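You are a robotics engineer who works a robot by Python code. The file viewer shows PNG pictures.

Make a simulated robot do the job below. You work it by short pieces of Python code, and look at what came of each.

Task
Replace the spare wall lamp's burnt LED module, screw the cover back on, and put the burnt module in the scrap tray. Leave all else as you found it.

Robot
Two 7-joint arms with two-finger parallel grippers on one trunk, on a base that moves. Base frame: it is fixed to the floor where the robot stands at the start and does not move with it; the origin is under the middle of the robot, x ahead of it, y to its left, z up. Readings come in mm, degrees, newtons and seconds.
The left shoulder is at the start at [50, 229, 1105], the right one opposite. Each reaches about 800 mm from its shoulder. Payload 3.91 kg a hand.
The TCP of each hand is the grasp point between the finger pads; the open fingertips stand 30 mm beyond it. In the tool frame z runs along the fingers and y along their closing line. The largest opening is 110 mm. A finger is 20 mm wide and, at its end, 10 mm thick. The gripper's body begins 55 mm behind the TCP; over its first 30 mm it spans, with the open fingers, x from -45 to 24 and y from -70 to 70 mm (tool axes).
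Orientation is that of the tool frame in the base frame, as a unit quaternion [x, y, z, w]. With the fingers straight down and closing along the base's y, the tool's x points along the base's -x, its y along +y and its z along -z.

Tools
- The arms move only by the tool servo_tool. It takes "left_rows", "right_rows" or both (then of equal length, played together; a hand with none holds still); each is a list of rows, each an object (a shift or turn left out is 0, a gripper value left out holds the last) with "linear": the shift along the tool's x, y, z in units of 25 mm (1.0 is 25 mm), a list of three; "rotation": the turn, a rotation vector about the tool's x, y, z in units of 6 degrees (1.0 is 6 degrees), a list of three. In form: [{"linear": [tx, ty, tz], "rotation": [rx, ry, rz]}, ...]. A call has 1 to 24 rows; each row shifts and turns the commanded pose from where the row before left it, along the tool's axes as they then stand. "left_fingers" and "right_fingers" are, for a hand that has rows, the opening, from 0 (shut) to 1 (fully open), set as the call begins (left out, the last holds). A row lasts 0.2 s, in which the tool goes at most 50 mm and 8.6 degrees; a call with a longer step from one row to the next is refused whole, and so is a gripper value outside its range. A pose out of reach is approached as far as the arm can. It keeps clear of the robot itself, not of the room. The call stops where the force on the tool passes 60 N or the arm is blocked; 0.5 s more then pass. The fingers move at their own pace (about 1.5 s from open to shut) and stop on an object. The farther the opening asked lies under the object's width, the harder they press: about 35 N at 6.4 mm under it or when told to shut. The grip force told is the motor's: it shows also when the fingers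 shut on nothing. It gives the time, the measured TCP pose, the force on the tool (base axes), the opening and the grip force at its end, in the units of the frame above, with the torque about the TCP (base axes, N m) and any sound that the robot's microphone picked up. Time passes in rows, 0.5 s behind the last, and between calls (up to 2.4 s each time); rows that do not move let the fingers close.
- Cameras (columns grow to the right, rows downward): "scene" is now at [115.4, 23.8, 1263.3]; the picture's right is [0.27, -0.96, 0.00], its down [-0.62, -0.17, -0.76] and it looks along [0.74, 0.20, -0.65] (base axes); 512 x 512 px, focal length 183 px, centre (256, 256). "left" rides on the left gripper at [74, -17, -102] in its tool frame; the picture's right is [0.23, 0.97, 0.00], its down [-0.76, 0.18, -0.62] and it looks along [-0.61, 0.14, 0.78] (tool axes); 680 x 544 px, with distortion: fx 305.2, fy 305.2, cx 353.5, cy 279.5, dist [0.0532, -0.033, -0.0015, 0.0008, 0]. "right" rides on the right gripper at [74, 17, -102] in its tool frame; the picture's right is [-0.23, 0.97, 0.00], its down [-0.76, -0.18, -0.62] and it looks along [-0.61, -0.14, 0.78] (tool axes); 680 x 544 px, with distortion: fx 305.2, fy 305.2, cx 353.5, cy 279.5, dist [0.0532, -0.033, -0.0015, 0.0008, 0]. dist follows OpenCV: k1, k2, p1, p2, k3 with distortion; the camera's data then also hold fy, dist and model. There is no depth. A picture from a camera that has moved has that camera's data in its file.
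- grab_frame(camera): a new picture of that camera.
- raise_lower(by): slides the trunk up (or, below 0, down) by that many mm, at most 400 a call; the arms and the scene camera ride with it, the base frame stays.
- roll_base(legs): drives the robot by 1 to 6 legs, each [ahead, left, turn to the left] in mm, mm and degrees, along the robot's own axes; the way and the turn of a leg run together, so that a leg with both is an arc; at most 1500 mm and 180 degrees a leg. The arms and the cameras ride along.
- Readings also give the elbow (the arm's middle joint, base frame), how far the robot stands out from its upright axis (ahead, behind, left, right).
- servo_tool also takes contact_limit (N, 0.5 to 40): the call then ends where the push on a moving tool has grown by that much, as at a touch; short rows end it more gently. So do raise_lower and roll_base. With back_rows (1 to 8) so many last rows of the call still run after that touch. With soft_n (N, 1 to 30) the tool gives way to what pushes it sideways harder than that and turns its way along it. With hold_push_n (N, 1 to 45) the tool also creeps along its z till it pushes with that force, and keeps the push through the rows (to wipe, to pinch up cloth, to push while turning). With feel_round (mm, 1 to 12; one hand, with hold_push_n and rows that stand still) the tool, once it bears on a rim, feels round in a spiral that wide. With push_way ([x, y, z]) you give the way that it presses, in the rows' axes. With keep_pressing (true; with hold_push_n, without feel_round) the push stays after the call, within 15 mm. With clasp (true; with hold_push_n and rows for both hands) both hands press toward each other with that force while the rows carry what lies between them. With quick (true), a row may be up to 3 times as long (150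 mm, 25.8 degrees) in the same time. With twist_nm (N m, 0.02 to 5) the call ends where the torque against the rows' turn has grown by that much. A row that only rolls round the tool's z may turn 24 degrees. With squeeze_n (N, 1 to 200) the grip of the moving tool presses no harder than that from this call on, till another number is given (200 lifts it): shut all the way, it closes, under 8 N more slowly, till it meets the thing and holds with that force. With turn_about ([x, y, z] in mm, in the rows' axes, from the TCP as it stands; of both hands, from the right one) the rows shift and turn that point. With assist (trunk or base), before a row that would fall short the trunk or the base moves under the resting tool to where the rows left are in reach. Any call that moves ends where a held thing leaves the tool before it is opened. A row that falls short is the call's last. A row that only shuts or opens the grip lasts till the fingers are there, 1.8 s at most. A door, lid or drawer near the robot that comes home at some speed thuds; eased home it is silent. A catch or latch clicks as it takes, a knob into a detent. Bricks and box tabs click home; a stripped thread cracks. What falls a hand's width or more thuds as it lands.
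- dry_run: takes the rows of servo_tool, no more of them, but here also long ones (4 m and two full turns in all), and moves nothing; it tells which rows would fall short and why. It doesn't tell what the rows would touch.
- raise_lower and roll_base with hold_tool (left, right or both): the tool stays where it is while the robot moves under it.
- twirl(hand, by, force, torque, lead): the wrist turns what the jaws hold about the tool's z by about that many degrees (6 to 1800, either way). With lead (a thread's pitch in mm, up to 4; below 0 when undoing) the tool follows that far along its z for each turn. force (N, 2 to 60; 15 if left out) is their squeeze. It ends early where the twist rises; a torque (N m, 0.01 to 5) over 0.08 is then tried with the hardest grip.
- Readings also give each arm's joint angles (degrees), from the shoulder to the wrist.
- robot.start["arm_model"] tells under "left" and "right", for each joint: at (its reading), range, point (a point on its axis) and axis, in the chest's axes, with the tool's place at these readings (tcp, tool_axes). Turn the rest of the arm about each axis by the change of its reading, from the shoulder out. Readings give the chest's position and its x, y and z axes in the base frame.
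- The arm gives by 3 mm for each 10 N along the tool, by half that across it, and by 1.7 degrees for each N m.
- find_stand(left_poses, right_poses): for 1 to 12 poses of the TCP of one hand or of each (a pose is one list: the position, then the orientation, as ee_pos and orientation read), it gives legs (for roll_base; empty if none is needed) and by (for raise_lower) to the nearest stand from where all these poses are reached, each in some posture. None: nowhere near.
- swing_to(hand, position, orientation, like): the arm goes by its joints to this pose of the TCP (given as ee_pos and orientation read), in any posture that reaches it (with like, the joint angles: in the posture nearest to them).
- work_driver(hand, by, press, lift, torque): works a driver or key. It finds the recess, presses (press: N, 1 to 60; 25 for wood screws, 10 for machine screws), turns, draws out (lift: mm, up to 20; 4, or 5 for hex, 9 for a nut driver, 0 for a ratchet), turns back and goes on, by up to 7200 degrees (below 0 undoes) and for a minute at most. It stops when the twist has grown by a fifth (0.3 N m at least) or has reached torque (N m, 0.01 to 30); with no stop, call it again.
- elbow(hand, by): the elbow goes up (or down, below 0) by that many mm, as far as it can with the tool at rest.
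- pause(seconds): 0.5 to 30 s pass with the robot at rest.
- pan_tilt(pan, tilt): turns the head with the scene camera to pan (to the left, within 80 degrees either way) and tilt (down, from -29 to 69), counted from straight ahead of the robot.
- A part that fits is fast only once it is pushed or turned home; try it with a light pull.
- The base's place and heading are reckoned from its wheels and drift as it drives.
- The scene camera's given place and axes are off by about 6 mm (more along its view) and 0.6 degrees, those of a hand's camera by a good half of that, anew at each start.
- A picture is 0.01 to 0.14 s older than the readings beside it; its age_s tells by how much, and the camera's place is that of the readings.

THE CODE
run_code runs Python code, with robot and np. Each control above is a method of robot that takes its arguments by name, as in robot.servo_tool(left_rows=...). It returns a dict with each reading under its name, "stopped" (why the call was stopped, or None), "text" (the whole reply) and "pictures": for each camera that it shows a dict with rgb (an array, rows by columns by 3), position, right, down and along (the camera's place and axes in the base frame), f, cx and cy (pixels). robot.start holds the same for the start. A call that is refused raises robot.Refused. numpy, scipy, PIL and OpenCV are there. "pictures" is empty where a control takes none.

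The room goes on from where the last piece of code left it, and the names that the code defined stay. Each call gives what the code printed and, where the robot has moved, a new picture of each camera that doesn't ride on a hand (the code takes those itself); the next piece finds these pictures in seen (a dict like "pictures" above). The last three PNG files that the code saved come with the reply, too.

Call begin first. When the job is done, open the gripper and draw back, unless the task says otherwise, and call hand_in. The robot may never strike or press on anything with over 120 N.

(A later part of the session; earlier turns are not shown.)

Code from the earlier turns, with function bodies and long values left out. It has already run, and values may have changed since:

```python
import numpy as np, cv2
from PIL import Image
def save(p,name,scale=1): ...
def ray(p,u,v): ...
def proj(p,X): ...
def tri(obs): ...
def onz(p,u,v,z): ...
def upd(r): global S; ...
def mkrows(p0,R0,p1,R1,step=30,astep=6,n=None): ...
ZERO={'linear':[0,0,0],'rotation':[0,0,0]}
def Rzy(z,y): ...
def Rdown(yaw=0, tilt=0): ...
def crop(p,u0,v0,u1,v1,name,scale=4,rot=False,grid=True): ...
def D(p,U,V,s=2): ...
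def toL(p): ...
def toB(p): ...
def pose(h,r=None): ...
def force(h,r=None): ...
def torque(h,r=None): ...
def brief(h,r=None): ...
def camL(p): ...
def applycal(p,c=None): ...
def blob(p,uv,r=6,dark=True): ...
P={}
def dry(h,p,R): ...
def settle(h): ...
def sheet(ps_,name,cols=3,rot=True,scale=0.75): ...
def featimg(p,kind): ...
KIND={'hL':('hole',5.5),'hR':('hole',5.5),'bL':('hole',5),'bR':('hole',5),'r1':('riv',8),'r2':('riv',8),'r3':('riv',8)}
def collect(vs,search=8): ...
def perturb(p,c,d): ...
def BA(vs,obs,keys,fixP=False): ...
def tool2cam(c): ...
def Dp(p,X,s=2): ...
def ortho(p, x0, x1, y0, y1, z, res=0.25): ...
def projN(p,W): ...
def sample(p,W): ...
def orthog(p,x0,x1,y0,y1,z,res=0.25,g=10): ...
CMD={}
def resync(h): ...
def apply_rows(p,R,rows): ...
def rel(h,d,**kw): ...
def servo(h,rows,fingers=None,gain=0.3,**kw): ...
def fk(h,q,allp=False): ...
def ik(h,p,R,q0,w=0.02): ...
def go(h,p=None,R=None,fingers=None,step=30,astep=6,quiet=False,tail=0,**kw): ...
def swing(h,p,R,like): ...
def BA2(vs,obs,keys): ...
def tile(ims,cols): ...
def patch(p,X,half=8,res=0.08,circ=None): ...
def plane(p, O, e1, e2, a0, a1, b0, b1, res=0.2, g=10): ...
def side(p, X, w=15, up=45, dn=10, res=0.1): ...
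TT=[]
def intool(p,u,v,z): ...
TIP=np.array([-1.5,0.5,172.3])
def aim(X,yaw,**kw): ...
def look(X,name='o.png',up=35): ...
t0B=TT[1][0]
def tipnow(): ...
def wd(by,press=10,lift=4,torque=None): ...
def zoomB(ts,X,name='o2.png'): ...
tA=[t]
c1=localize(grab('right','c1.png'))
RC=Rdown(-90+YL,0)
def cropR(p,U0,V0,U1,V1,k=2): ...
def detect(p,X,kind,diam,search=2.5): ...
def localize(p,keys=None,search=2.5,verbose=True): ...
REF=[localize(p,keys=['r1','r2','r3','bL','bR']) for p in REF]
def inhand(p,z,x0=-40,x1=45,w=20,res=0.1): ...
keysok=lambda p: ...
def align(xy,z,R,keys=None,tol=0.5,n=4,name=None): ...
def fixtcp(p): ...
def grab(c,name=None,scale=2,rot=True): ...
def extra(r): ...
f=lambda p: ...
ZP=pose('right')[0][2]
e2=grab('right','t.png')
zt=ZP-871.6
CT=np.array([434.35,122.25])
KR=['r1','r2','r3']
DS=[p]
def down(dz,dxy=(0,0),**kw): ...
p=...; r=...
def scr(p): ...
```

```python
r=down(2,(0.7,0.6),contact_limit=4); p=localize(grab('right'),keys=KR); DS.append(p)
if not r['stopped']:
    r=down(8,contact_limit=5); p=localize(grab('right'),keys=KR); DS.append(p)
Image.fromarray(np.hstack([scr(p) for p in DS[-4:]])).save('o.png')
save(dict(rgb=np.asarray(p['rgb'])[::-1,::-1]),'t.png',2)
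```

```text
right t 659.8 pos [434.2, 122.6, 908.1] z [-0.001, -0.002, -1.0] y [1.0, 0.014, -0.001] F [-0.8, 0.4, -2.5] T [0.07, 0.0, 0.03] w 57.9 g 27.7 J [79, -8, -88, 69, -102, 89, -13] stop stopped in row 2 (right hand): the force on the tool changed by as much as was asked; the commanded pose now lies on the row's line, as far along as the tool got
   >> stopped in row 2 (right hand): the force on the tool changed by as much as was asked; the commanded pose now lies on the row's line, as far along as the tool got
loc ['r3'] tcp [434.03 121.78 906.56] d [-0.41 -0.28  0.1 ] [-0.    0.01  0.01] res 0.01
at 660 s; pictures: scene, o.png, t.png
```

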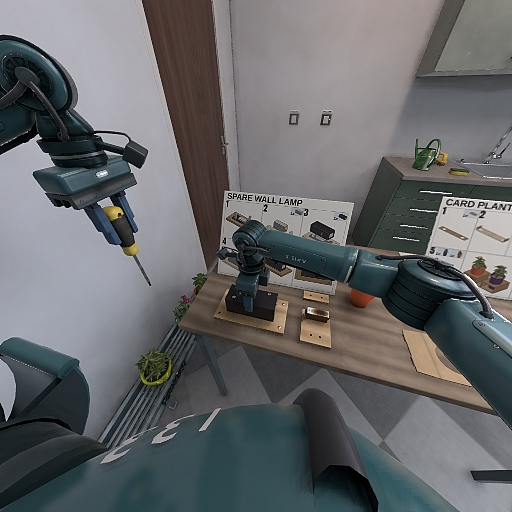

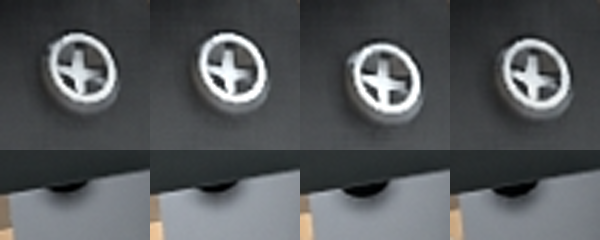

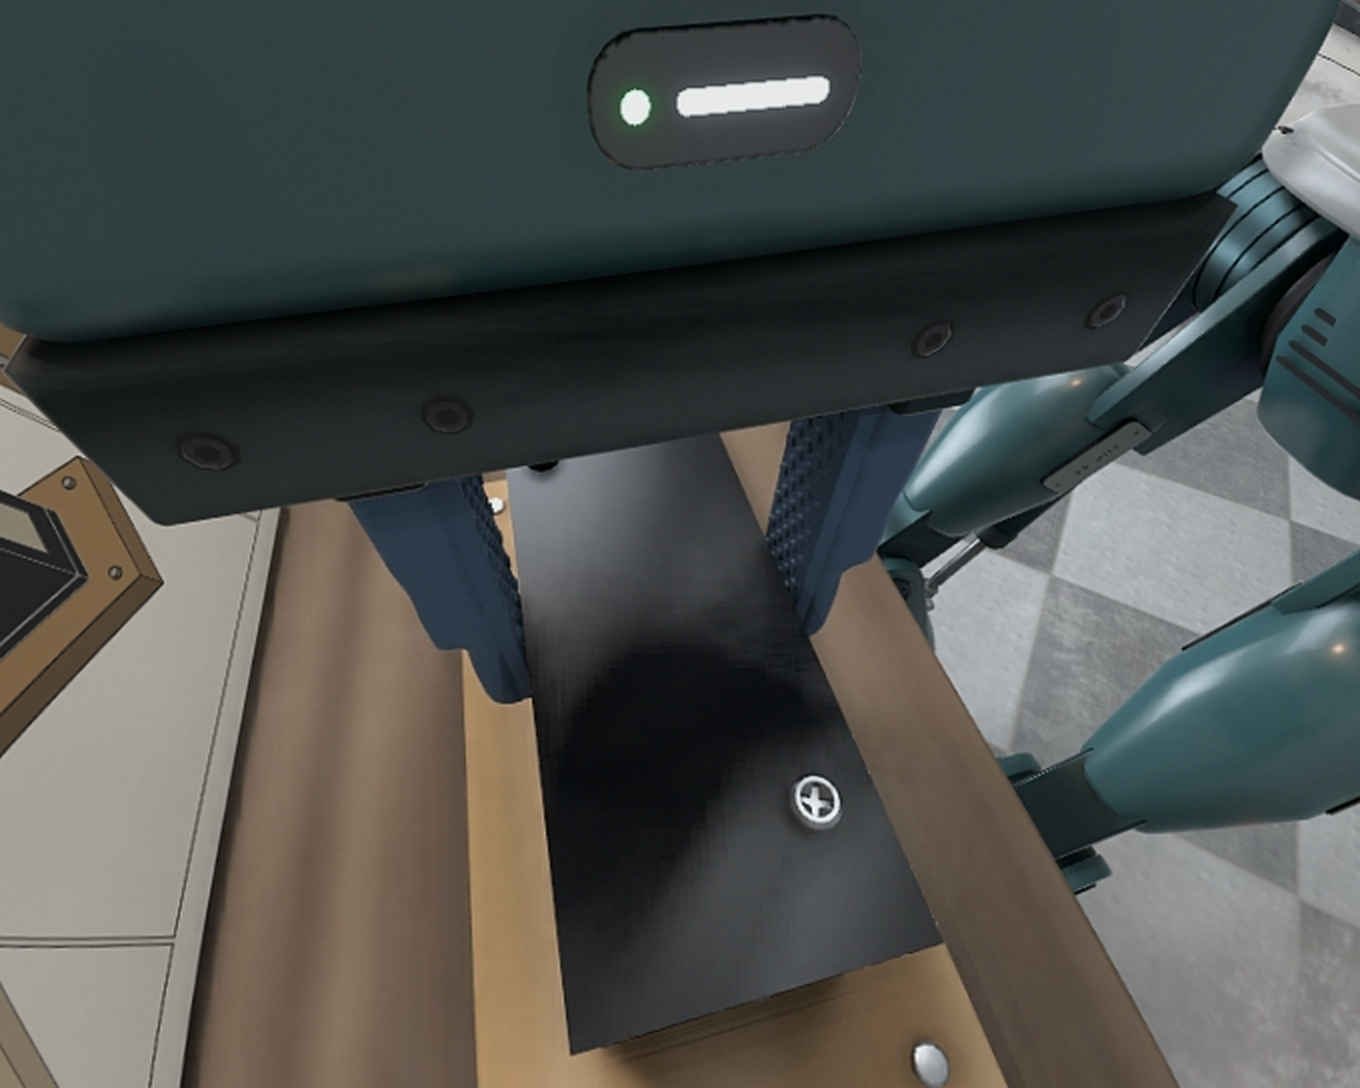

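```python
r=down(-0.8,(1.1,0.3)); p=localize(grab('right'),keys=KR)
e=np.array([435.2,122.1])-p['tcp_true'][0][:2]; print(e)
r=down(8,e*0.5,contact_limit=5); p=localize(grab('right'),keys=KR); DS.append(p)
Image.fromarray(np.hstack([scr(p) for p in DS[-4:]])).save('o.png')
```

```text
right t 660.6 pos [435.3, 123.1, 908.4] z [-0.001, -0.002, -1.0] y [1.0, 0.014, -0.001] F [-1.4, -1.1, -6.3] T [-0.05, -0.0, 0.0] w 57.9 g 27.3 J [79, -8, -88, 69, -101, 89, -13] stop None
loc ['r3'] tcp [435.31 121.92 907.67] d [ 0.59  0.36 -0.14] [ 0.   -0.01 -0.02] res 0.02
[-0.11  0.18]
right t 663.3 pos [435.3, 122.2, 903.8] z [0.002, -0.001, -1.0] y [1.0, 0.014, 0.002] F [0.6, -0.2, -1.9] T [0.01, 0.0, -0.06] w 57.9 g 27.7 J [78, -8, -89, 69, -102, 89, -14] stop stopped in row 11 (right hand): the force on the tool changed by as much as was asked; the commanded pose now lies on the row's line, as far along as the tool got
   >> stopped in row 11 (right hand): the force on the tool changed by as much as was asked; the commanded pose now lies on the row's line, as far along as the tool got
loc ['r3'] tcp [435.69 121.89 903.57] d [ 0.13 -1.3  -0.15] [-0.02 -0.    0.01] res 0.03
at 663 s; pictures: scene, o.png
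```

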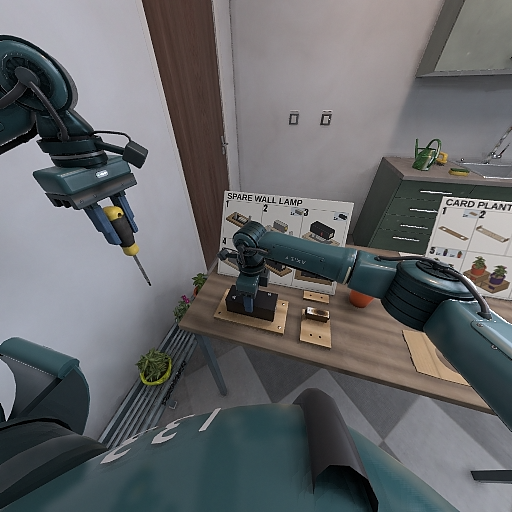

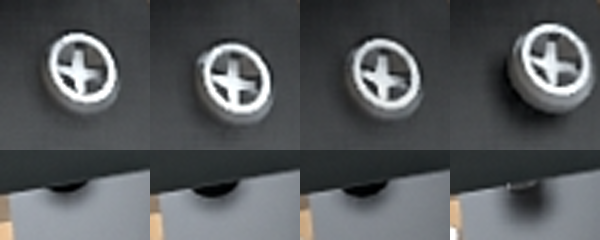

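```python
r=down(2.5); p=localize(grab('right'),keys=KR)
r=down(-1.2)
servo('right',[ZERO]*5,fingers=0.7,squeeze_n=200); resync('right'); brief('right')
rel('right',[0,0,72],step=10,tail=2)
f1=localize(grab('right'),keys=KR+['bL','bR'])
Image.fromarray(np.vstack([orthog(q,395,475,40,205,891.4,0.15) for q in (localize(fixtcp(c1),keys=KR+['bL','bR']),f1)])).save('o.png')
go('right',[400,60,1000],Rdown(20,10),fingers=1.0)
go('right',[372,90,957],Rdown(55,48),tail=2)
f2=localize(grab('right','t.png'),keys=KR)
```

```text
right t 664.5 pos [435.3, 122.4, 903.8] z [0.002, -0.001, -1.0] y [1.0, 0.014, 0.002] F [0.3, -0.4, 2.9] T [0.12, 0.06, 0.03] w 57.9 g 27.3 J [78, -8, -89, 69, -102, 89, -14] stop None
loc ['r3'] tcp [435.75 122.15 903.58] d [ 0.17 -1.21 -0.16] [-0.02 -0.01  0.01] res 0.02
right t 665.4 pos [435.3, 122.4, 903.8] z [0.002, -0.001, -1.0] y [1.0, 0.014, 0.002] F [-0.3, -1.4, 0.8] T [-0.04, 0.0, -0.02] w 57.9 g 27.5 J [78, -8, -89, 69, -102, 89, -14] stop None
right t 667.0 pos [435.4, 123.7, 902.3] z [0.002, -0.001, -1.0] y [1.0, 0.014, 0.002] F [0.3, -1.1, 0.0] T [-0.01, 0.02, -0.02] w 76.8 g 0.1 J [78, -8, -89, 68, -102, 89, -14] stop None
right t 669.1 pos [435.1, 122.0, 974.6] z [0.002, -0.001, -1.0] y [1.0, 0.014, 0.002] F [-0.2, -0.4, -0.2] T [-0.01, 0.03, -0.01] w 76.8 g 0.2 J [85, -8, -84, 70, -97, 95, -13] stop None
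loc ['r1', 'r3'] tcp [435.52 122.65 974.94] d [-0.26 -0.81  0.11] [-0.04  0.01 -0.04] res 0.07
loc ['bL', 'r1', 'r3'] tcp [434.42 120.7  973.1 ] d [-0.11  0.09  0.75] [-0.01 -0.    0.03] res 0.05
right t 673.3 pos [398.7, 59.2, 999.3] z [0.159, 0.06, -0.985] y [-0.344, 0.939, 0.001] F [0.4, 0.3, -0.2] T [-0.0, 0.01, -0.03] w 109.7 g 0.1 J [91, 8, -87, 100, -98, 90, -108] stop None
right t 675.6 pos [371.2, 89.1, 957.1] z [0.426, 0.61, -0.669] y [-0.82, 0.573, -0.0] F [0.1, 0.0, -0.1] T [0.04, 0.01, 0.01] w 109.7 g 0.0 J [79, 21, -96, 124, -145, 58, -119] stop None
loc ['r1', 'r3'] tcp [372.23  88.47 958.05] d [ 0.38 -0.34 -0.  ] [ 0.08  0.03 -0.09] res 0.15
at 676 s; pictures: scene, o.png, t.png
```

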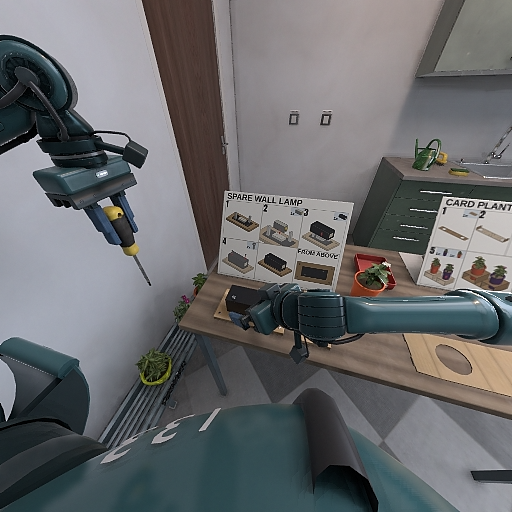

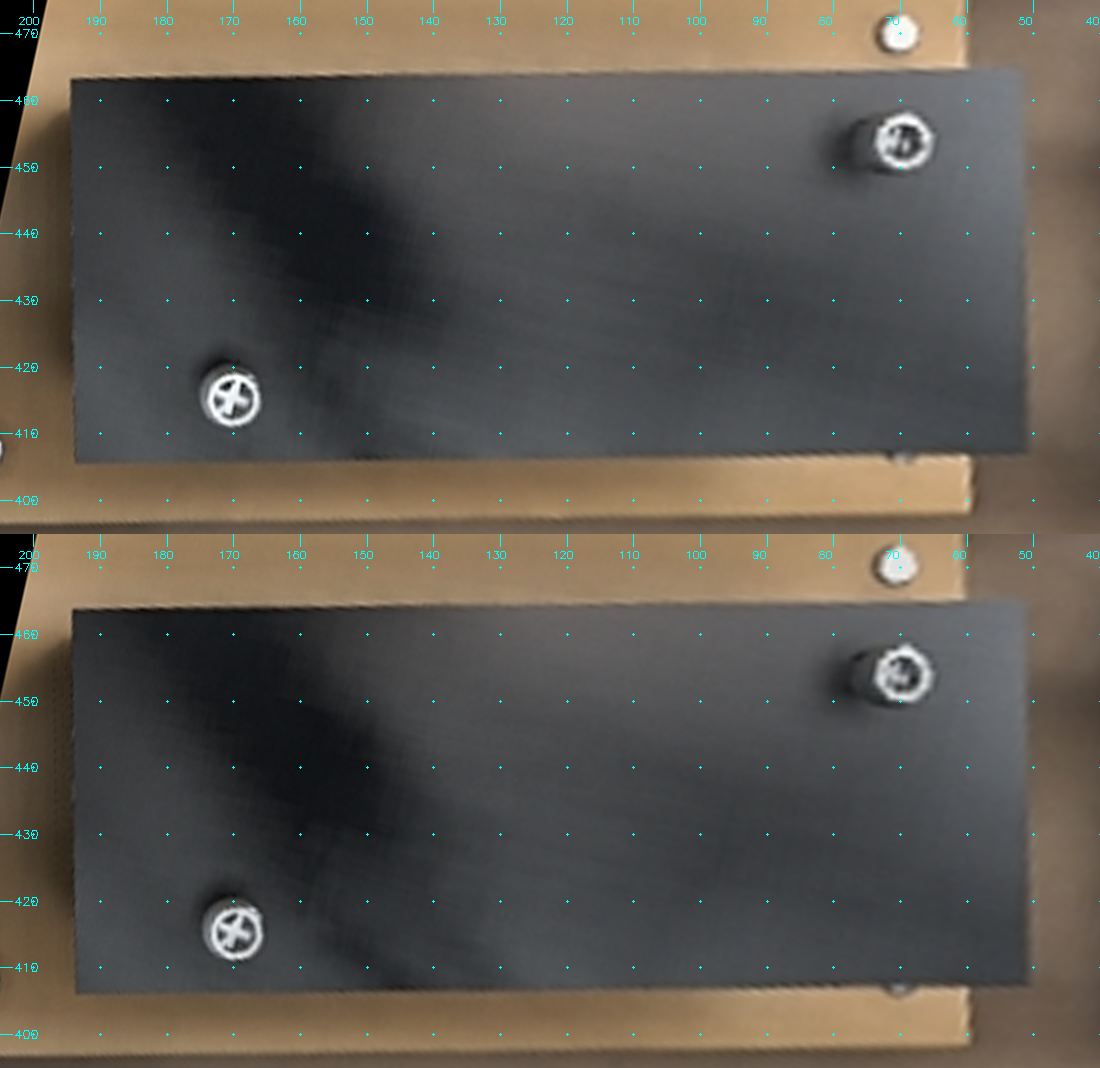

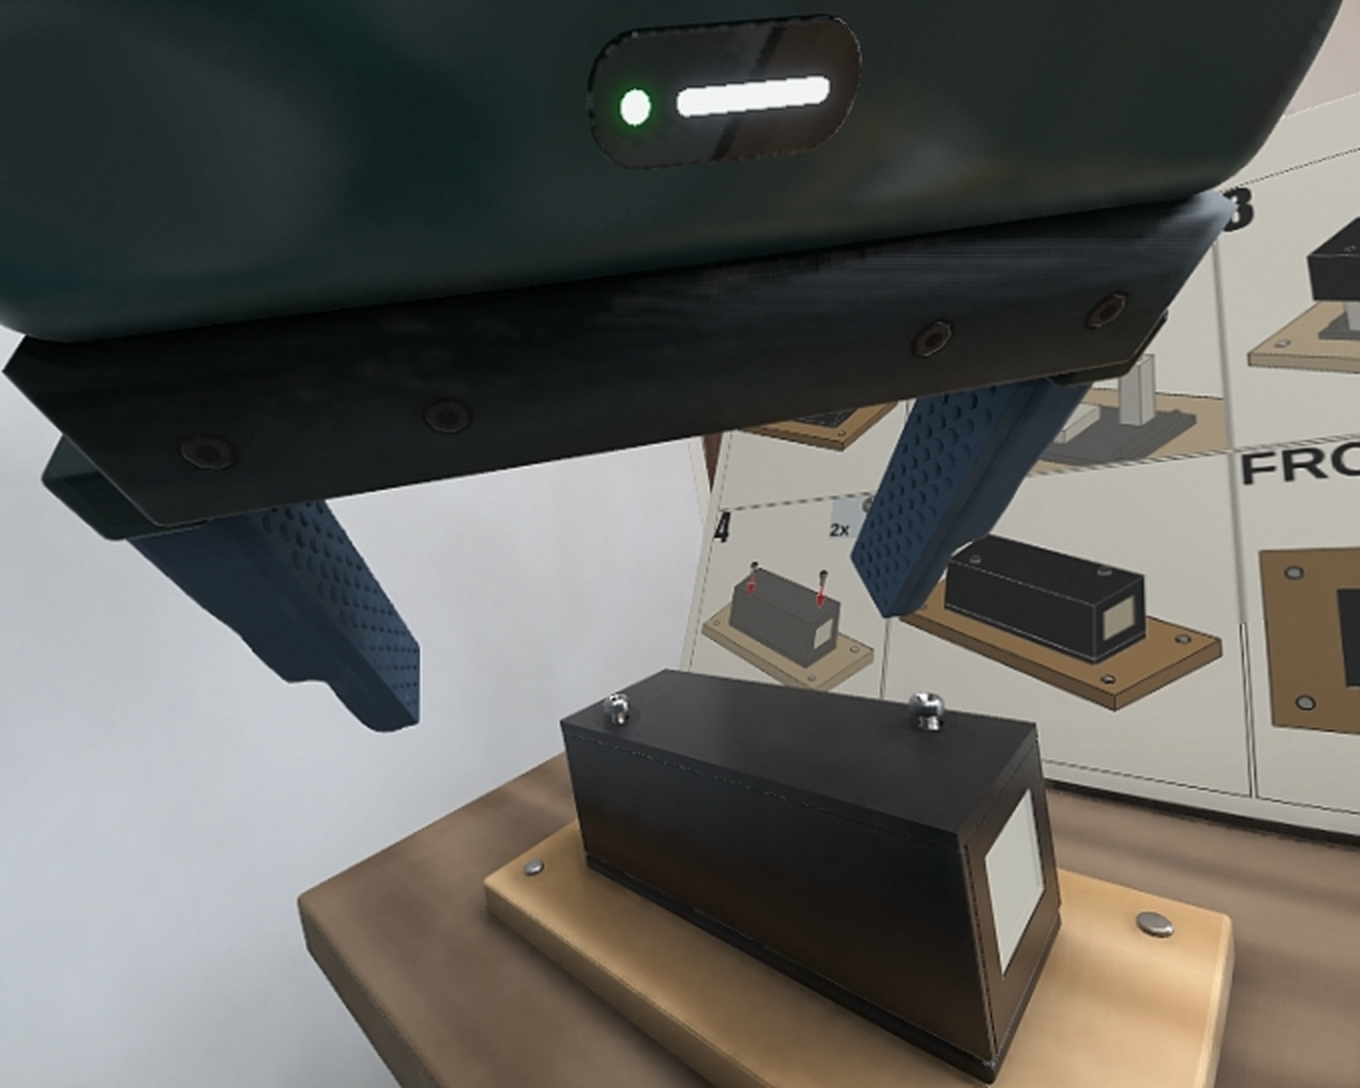

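```python
sA=np.r_[P['pA'][:2],894.7]; sB=np.r_[P['pB'][:2],894.7]
for k in('pA','pB','sL','sR','hL','hR'): KIND.pop(k,None)
resync('left')
aim(sA+[0,0,60],90); aim(sA+[0,0,18],90,step=12); aim(sA+[0,0,9.5],90,step=5)
t,l,tip=look(sA)
tA0=localize(fixtcp(tA[0])); zoomB([tA0,t],sA)
```

```text
left t 677.6 pos [414.5, 168.2, 1127.3] z [0.001, 0.002, -1.0] y [-1.0, 0.002, -0.001] F [-0.2, 0.5, -0.4] T [0.05, 0.0, 0.03] w 32.2 g 35.7 J [115, 43, -94, 106, -68, 98, -26] stop None
left t 679.2 pos [417.1, 168.8, 1084.8] z [0.001, 0.002, -1.0] y [-1.0, 0.002, -0.001] F [-0.6, 0.1, -0.8] T [-0.01, -0.01, 0.0] w 32.2 g 35.1 J [111, 44, -96, 109, -73, 94, -26] stop None
left t 680.0 pos [417.1, 168.1, 1075.6] z [0.001, 0.002, -1.0] y [-1.0, 0.002, -0.001] F [0.1, -0.3, -1.5] T [-0.02, -0.0, -0.01] w 32.2 g 35.4 J [110, 44, -96, 110, -74, 93, -25] stop None
loc ['r1', 'r3'] tcp [372.37  88.4  958.3 ] d [ 0.31 -0.38  0.08] [ 0.08  0.03 -0.1 ] res 0.16
loc ['r3'] tcp [ 416.07  168.98 1075.79] d [ 0.5  -0.65 -0.27] [-0.04 -0.03 -0.  ] res 0.08
tip est [416.3  170.95 903.49] rel [-0.55  0.44  8.79]
e1 [ 0.8 -0.6  0. ] lat est -0.7036497775095258
loc ['r1', 'r3'] tcp [372.08  88.27 960.28] d [-0.78 -0.01 -0.01] [ 0.03  0.04 -0.  ] res 0.06
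at 680 s; pictures: scene, o.png, o2.png
```

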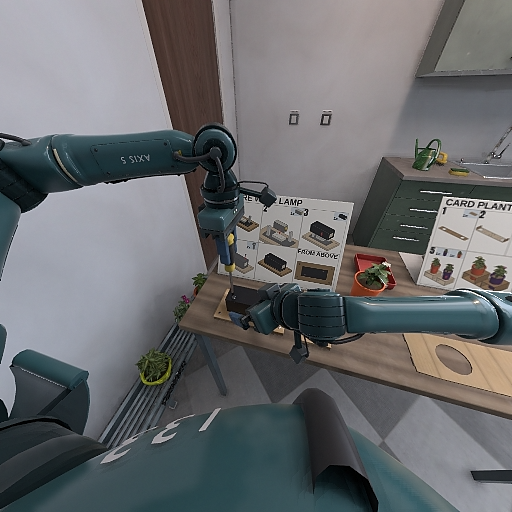

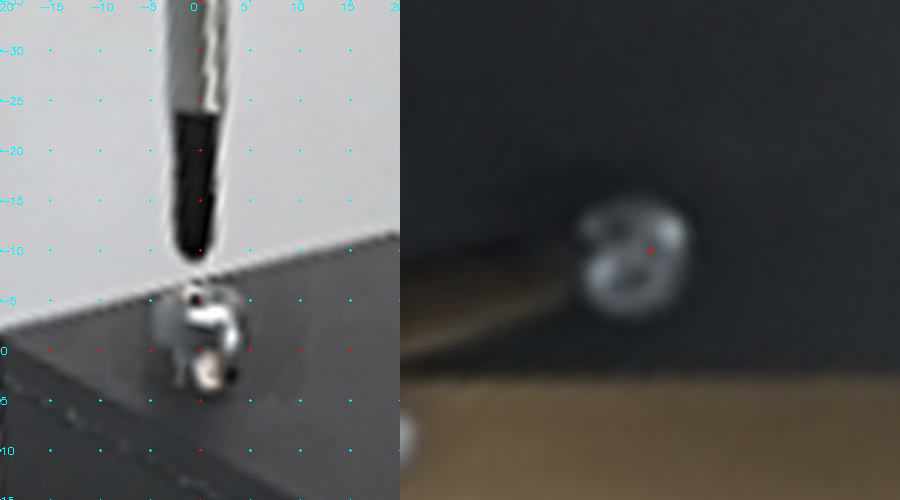

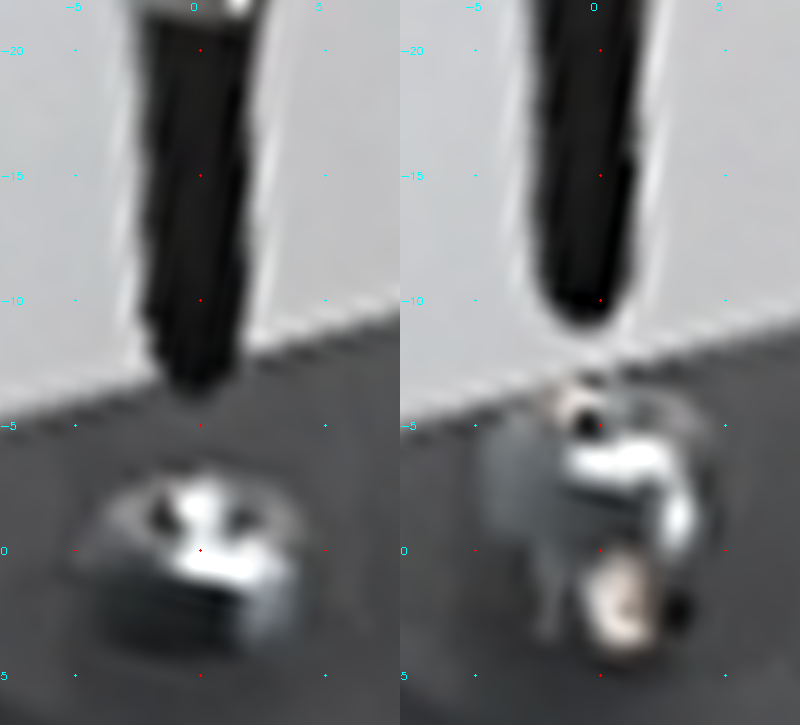

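```python
rel('left',[0.3,0,1.0],tail=1)
r=wd(1800)
t,l,tip=look(sA); tA2=[tA0,t]; zoomB(tA2,sA)
```

```text
left t 680.5 pos [417.2, 168.4, 1076.0] z [0.001, 0.002, -1.0] y [-1.0, 0.002, -0.001] F [-0.3, -0.1, -0.7] T [-0.01, -0.0, 0.01] w 32.2 g 35.1 J [110, 44, -96, 110, -74, 93, -25] stop None
>> turned: 818.0 | dt 50.4 tip [414.86 172.54 902.31]
left t 730.9 pos [417.1, 172.0, 1074.6] z [-0.022, 0.002, -1.0] y [0.203, 0.979, -0.002] F [-0.2, -0.1, -0.5] T [0.01, -0.04, -0.02] w 32.2 g 34.9 J [95, 44, -78, 109, -80, 104, -125] stop None
loc ['r1', 'r3'] tcp [372.39  88.44 958.51] d [ 0.31 -0.25  0.06] [ 0.07  0.02 -0.08] res 0.13
loc ['bL', 'bR', 'r2', 'r3'] tcp [ 416.26  172.6  1074.2 ] d [ 0.53 -0.77  0.07] [-0.01 -0.   -0.06] res 0.17
tip est [414.08 172.98 901.91] rel [-2.76  2.47  7.21]
e1 [ 0.8 -0.6  0. ] lat est -3.692639191822287
at 731 s; pictures: scene, o.png, o2.png
```

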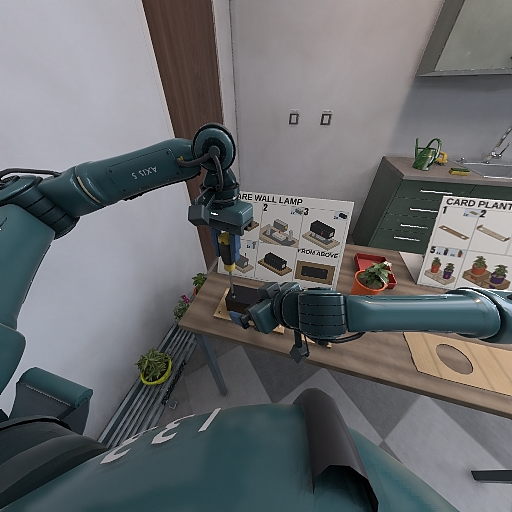

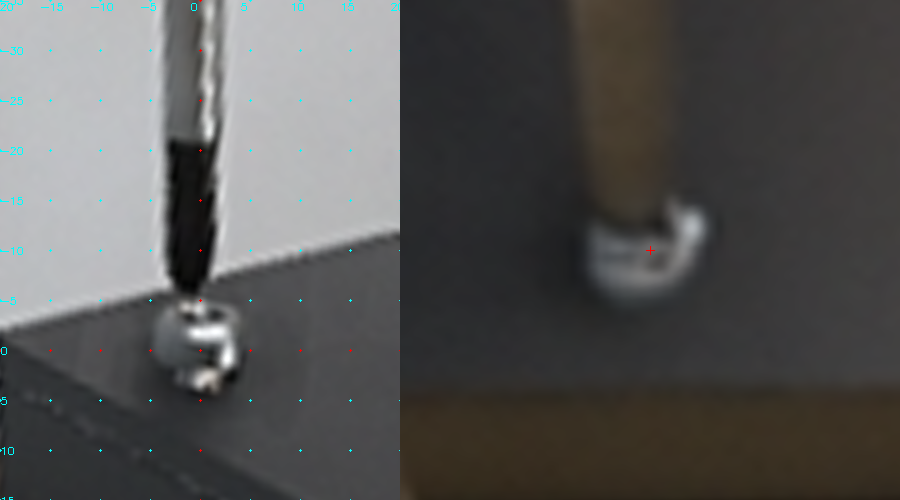

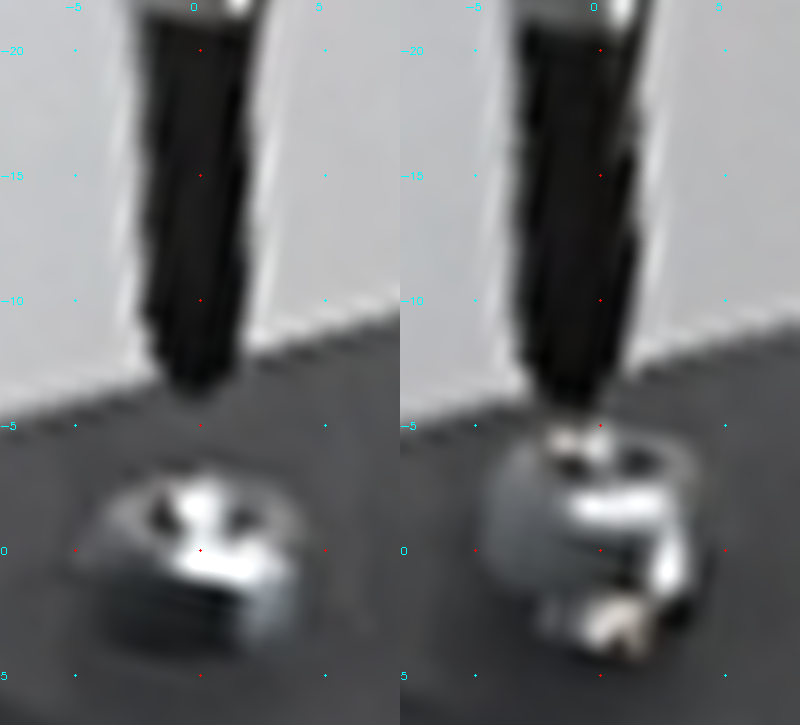

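```python
rel('left',[0,0,10],step=4)
def tipcheck(X,h=14):
    out=[]
    for yaw in (0,90):
        aim(X+[0,0,h],yaw)
        t=localize(grab('right'),verbose=False); l=localize(grab('left'),verbose=False)
        tp,R=l['tcp_true']; tip=tp+R.apply(TIP); a,e1=side(t,X,w=12,up=35,dn=8,res=0.06)
        print(yaw,'est rel',tip-X,'lat',(tip-X)@e1); out.append((a,l))
    ims=[cv2.resize(np.ascontiguousarray(np.asarray(l['rgb']).astype(np.uint8)[130:190,325:385][::-1,::-1]),None,fx=6,fy=6,interpolation=cv2.INTER_CUBIC) for l in (TT[0][1],out[0][1],TT[1][1],out[1][1])]
    Image.fromarray(np.hstack([o[0] for o in out])).save('o.png'); Image.fromarray(np.hstack(ims)).save('o2.png')
tipcheck(sA)
```

```text
left t 732.1 pos [415.4, 171.1, 1083.6] z [-0.022, 0.002, -1.0] y [0.203, 0.979, -0.002] F [0.1, -0.4, -0.9] T [0.01, -0.01, -0.01] w 32.2 g 35.8 J [99, 44, -80, 108, -78, 103, -125] stop None
left t 733.0 pos [414.5, 169.5, 1079.6] z [-0.003, 0.006, -1.0] y [-0.0, 1.0, 0.006] F [-0.5, -0.0, -1.0] T [0.03, 0.02, 0.0] w 32.2 g 34.8 J [99, 44, -81, 110, -79, 102, -113] stop None
0 est rel [-1.11  0.57 13.69] lat -1.2345535030950934
left t 736.5 pos [417.4, 168.9, 1080.6] z [0.003, 0.003, -1.0] y [-1.0, 0.002, -0.003] F [-0.3, -0.1, -1.2] T [-0.01, -0.01, -0.01] w 32.2 g 35.3 J [104, 44, -87, 109, -76, 99, -24] stop None
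90 est rel [ 0.41  0.09 12.84] lat 0.2758328037903006
at 737 s; pictures: scene, o.png, o2.png
```

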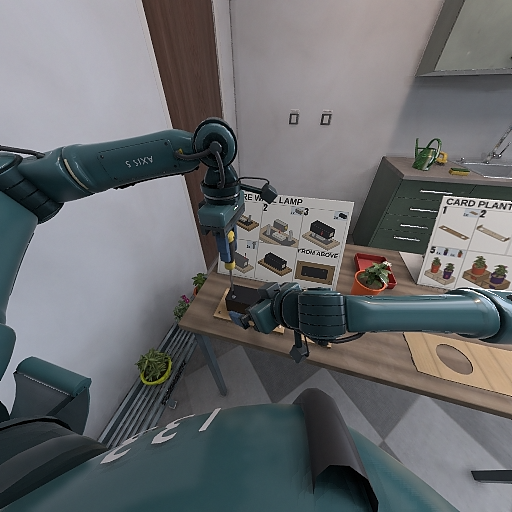

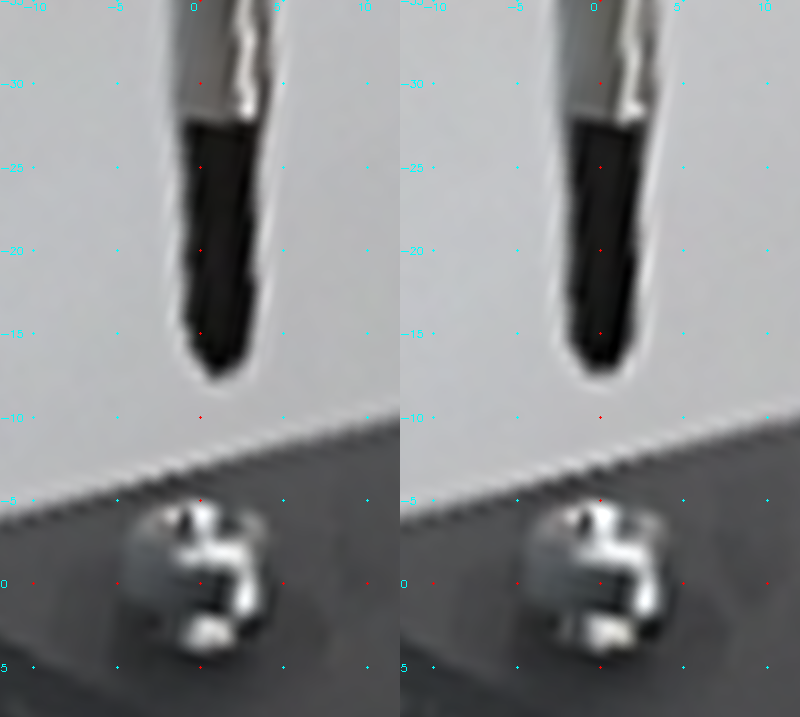

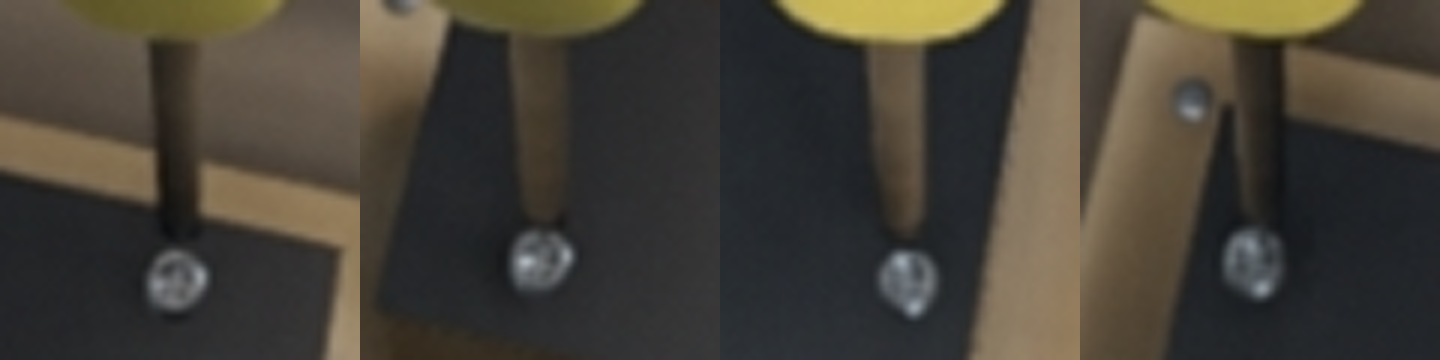

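```python
TIP=np.array([-3.3,-0.5,172.3])
aim(sA+[0,0,8],90,step=4)
t,l,tip=look(sA,'o0.png')
r=wd(1500)
t,l,tip=look(sA); tA2.append(t); zoomB(tA2,sA)
```

```text
left t 737.4 pos [417.2, 168.8, 1075.4] z [-0.0, 0.003, -1.0] y [-1.0, 0.006, 0.0] F [-0.0, 0.5, -0.4] T [-0.01, 0.01, -0.02] w 32.2 g 35.5 J [103, 44, -87, 109, -77, 98, -24] stop None
loc ['r1', 'r3'] tcp [372.35  88.33 958.32] d [ 0.28 -0.44  0.1 ] [ 0.08  0.03 -0.1 ] res 0.16
loc ['r3'] tcp [ 416.77  167.67 1074.76] d [ 0.69 -0.5  -0.24] [-0.03 -0.04 -0.  ] res 0.07
tip est [417.56 171.48 902.47] rel [0.71 0.97 7.77]
e1 [ 0.8 -0.6  0. ] lat est -0.004659444448629714
>> turned: 738.0 | dt 49.1 tip [414.98 171.   900.67]
left t 786.5 pos [415.9, 171.1, 1073.0] z [-0.024, 0.005, -1.0] y [0.147, 0.989, 0.002] F [-0.3, 0.8, -0.1] T [0.02, 0.01, 0.01] w 32.2 g 35.3 J [94, 44, -77, 109, -81, 105, -122] stop None
loc ['r1', 'r3'] tcp [372.53  88.57 958.4 ] d [ 0.37 -0.23 -0.03] [ 0.07  0.02 -0.08] res 0.12
loc ['bL', 'bR', 'r2', 'r3'] tcp [ 416.56  171.4  1072.36] d [-1.24  1.51  0.76] [0.06 0.07 0.04] res 0.21
tip est [415.88 171.28 900.03] rel [-0.97  0.77  5.33]
e1 [ 0.8 -0.6  0. ] lat est -1.2396824601094498
at 787 s; pictures: scene, o0.png, o.png, o2.png
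```

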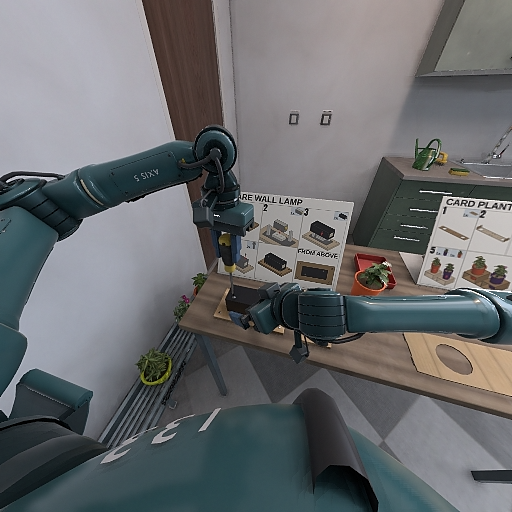

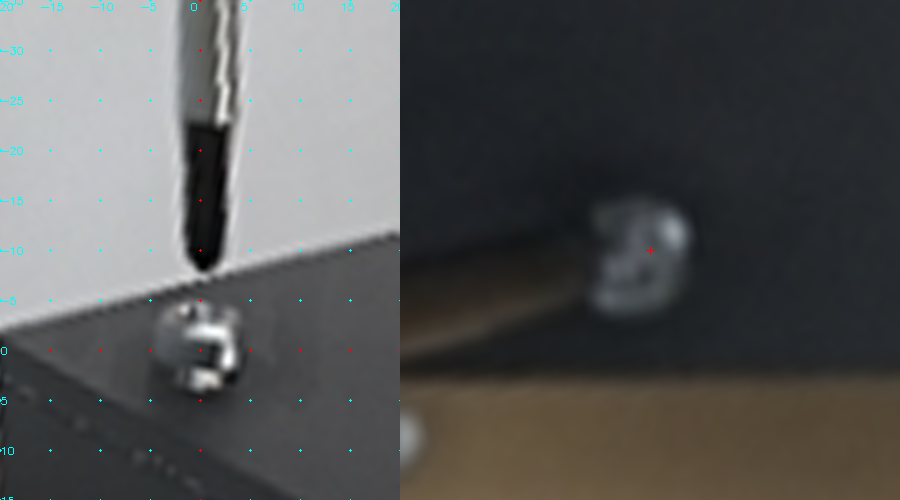

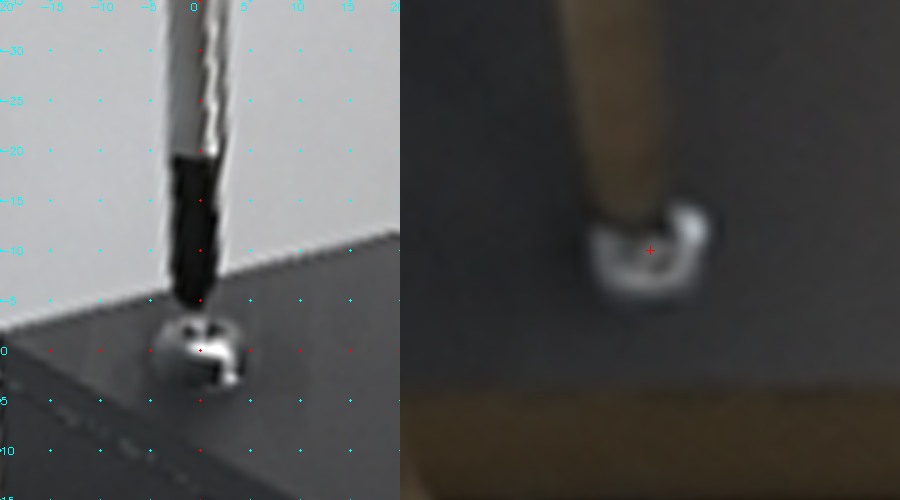

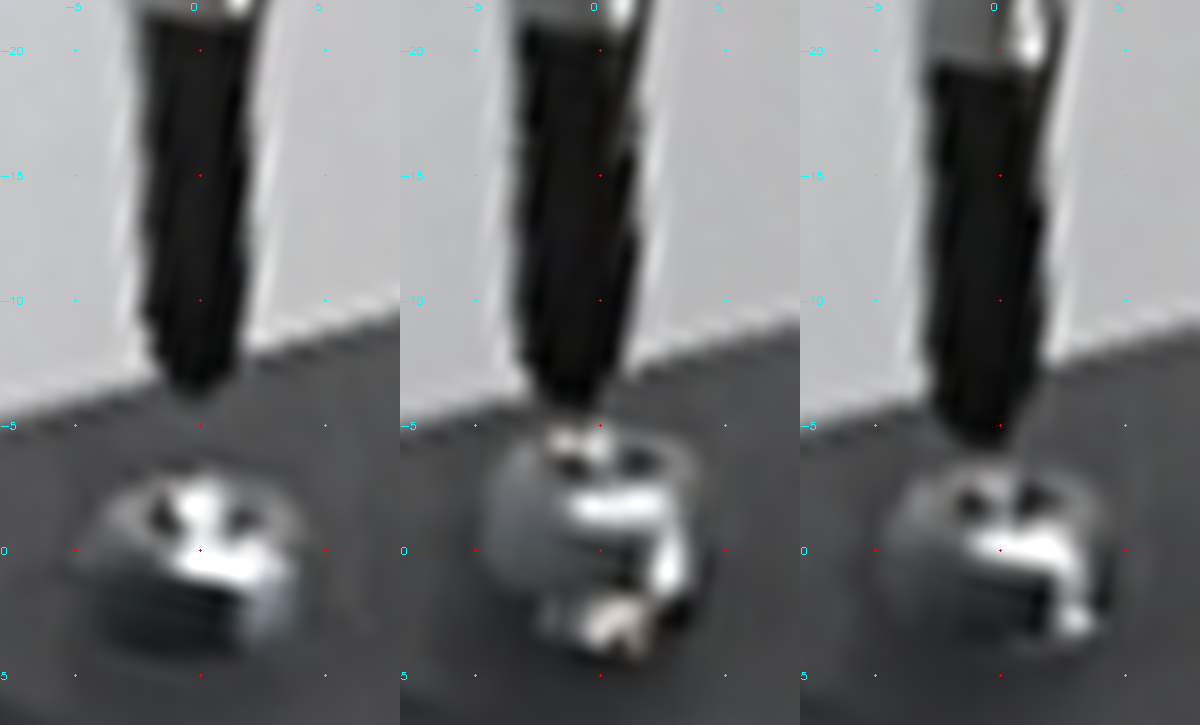

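```python
rel('left',[0,0,4],step=4)
aim(sA+[0,0,8],90); aim(sA+[0,0,6],90,step=4)
t,l,tip=look(sA,'o0.png')
r=wd(900)
t,l,tip=look(sA); tA2.append(t); zoomB([tA2[0]]+tA2[-2:],sA)
```

```text
left t 787.2 pos [416.5, 171.2, 1077.0] z [-0.022, 0.003, -1.0] y [0.148, 0.989, 0.0] F [0.1, -0.8, -1.0] T [0.01, 0.01, -0.01] w 32.2 g 35.3 J [96, 44, -78, 109, -80, 104, -122] stop None
left t 791.1 pos [417.2, 169.0, 1076.0] z [0.004, -0.001, -1.0] y [-1.0, 0.0, -0.004] F [-0.5, 0.1, -0.5] T [0.03, -0.04, -0.02] w 32.2 g 35.2 J [104, 45, -88, 110, -77, 97, -24] stop None
left t 791.8 pos [415.6, 166.0, 1072.3] z [0.004, -0.001, -1.0] y [-1.0, 0.002, -0.004] F [-0.6, -0.6, -2.0] T [0.03, -0.01, -0.03] w 32.2 g 35.3 J [103, 45, -88, 110, -77, 97, -24] stop None
loc ['r1', 'r3'] tcp [372.36  88.39 958.29] d [ 0.3  -0.39  0.08] [ 0.09  0.03 -0.1 ] res 0.16
loc ['r3'] tcp [ 415.31  166.5  1072.94] d [-0.55 -0.37 -0.06] [-0.02  0.03  0.01] res 0.06
tip est [416.79 169.63 900.65] rel [-0.06 -0.88  5.95]
e1 [ 0.8 -0.6  0. ] lat est 0.4773088138723353
>> turned: 459.0
stopped: the twist has grown | dt 41.5 tip [416.98 170.87 894.67]
left t 833.3 pos [416.4, 171.6, 1067.0] z [-0.006, -0.021, -1.0] y [-0.933, 0.36, -0.002] F [-0.2, -0.4, 0.5] T [0.0, 0.04, -0.02] w 32.1 g 34.9 J [98, 46, -83, 110, -80, 99, -45] stop the twist has grown
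loc ['r1', 'r3'] tcp [372.43  88.49 958.3 ] d [ 0.46 -0.27 -0.12] [ 0.07  0.02 -0.09] res 0.14
loc ['r3'] tcp [ 415.9   171.07 1065.48] d [-0.22 -0.52 -0.16] [-0.03  0.01  0.01] res 0.05
tip est [416.87 170.42 893.15] rel [ 0.02 -0.09 -1.55]
e1 [ 0.8 -0.6  0. ] lat est 0.06814189434443155
at 833 s; pictures: scene, o0.png, o.png, o2.png
```

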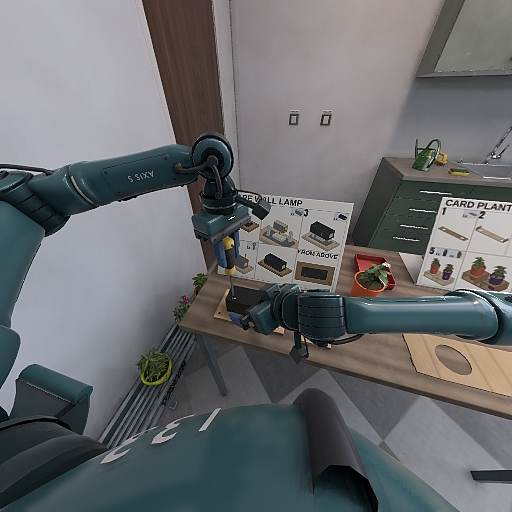

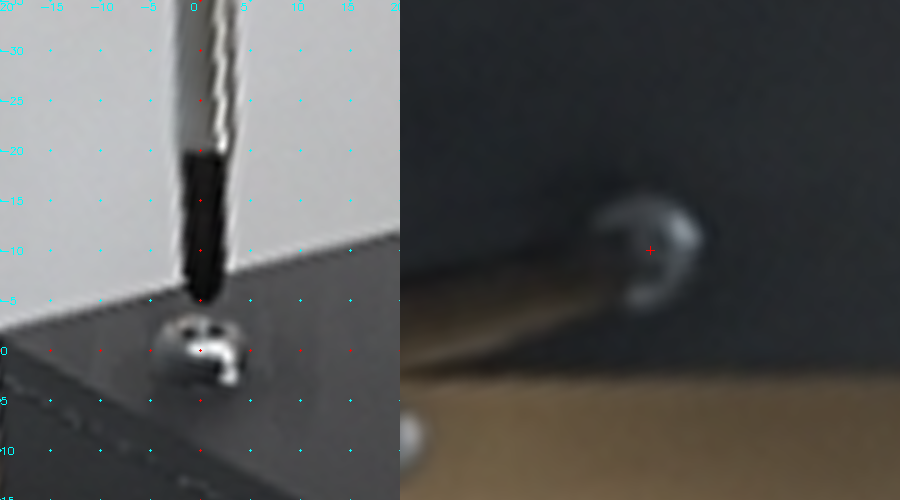

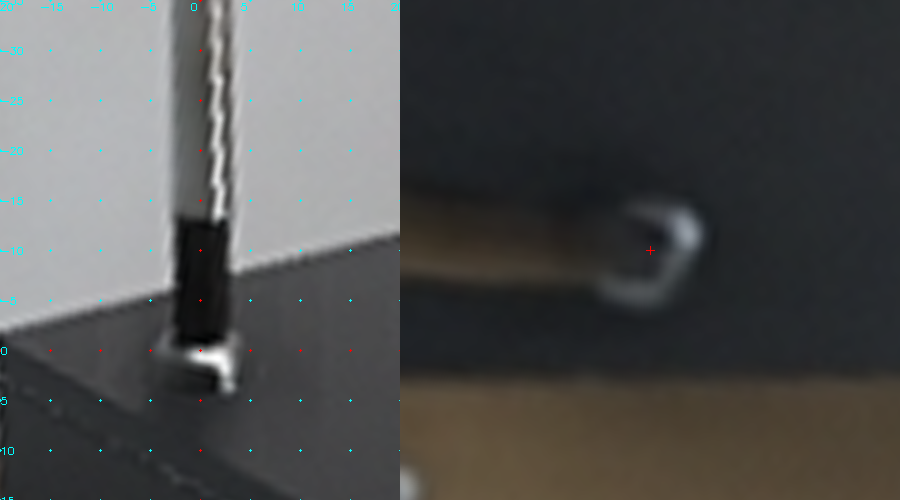

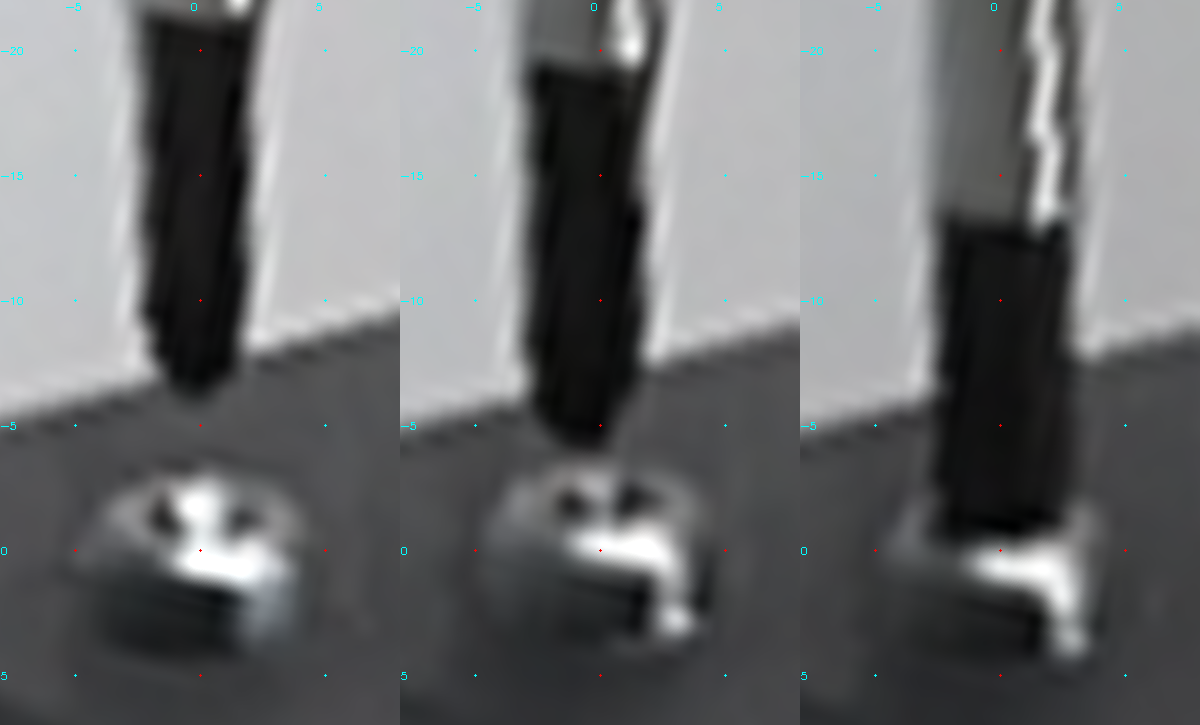

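```python
rel('left',[0,0,8],step=2,contact_limit=8); rel('left',[0,0,25],step=8,tail=1)
t=localize(grab('right')); tA2.append(t); zoomB([tA2[0],t],sA,'o3.png')
go('right',[403,0,952],Rdown(55,50),tail=1)
aim(sB+[0,0,32],90)
aim(sB+[0,0,10],90,step=6)
t,l,tip=look(sB); tB0=localize(fixtcp(t0B)); tB2=[tB0,t]; zoomB(tB2,sB)
```

```text
left t 834.5 pos [416.9, 172.7, 1074.0] z [-0.006, -0.021, -1.0] y [-0.932, 0.363, -0.002] F [0.0, -0.1, -0.7] T [0.03, 0.06, -0.01] w 32.1 g 35.0 J [98, 45, -82, 110, -79, 100, -46] stop None
left t 835.7 pos [417.0, 170.9, 1098.7] z [-0.006, -0.021, -1.0] y [-0.932, 0.363, -0.002] F [-0.2, 0.1, -0.2] T [0.0, 0.03, -0.02] w 32.1 g 34.8 J [101, 44, -81, 108, -76, 103, -46] stop None
loc ['r1', 'r3'] tcp [372.29  88.32 958.38] d [ 0.23 -0.46  0.17] [ 0.09  0.03 -0.1 ] res 0.17
right t 836.9 pos [403.3, -0.9, 950.7] z [0.434, 0.628, -0.646] y [-0.821, 0.571, 0.003] F [0.4, -0.2, 0.4] T [0.0, 0.03, 0.04] w 109.7 g 0.1 J [80, 41, -99, 128, -143, 44, -128] stop None
left t 838.5 pos [454.8, 74.3, 1098.4] z [0.004, -0.001, -1.0] y [-1.0, -0.003, -0.004] F [0.1, -0.4, -1.1] T [-0.0, -0.03, 0.03] w 32.1 g 34.6 J [102, 25, -84, 93, -79, 101, -20] stop None
left t 839.7 pos [452.9, 71.4, 1075.6] z [-0.004, -0.005, -1.0] y [-1.0, -0.004, 0.004] F [-0.2, 0.9, -0.6] T [0.0, -0.02, -0.02] w 32.1 g 35.1 J [100, 26, -85, 94, -80, 99, -20] stop None
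loc ['bL', 'bR', 'r1', 'r2'] tcp [404.26  -0.57 951.26] d [ 0.13 -0.7  -0.35] [-0.06  0.    0.  ] res 0.31
loc ['r1', 'r2'] tcp [ 453.59   71.15 1075.84] d [ 0.54 -0.15  0.08] [-0.01 -0.03  0.02] res 0.09
tip est [453.48  74.03 903.54] rel [-0.36 -0.89  8.84]
e1 [ 0.78 -0.62  0.  ] lat est 0.27351345594816995
loc ['bL', 'bR', 'r1', 'r2'] tcp [404.6   -0.23 953.24] d [-0.11  0.67  0.27] [-0.01  0.    0.03] res 0.17
at 840 s; pictures: scene, o3.png, o.png, o2.png
```

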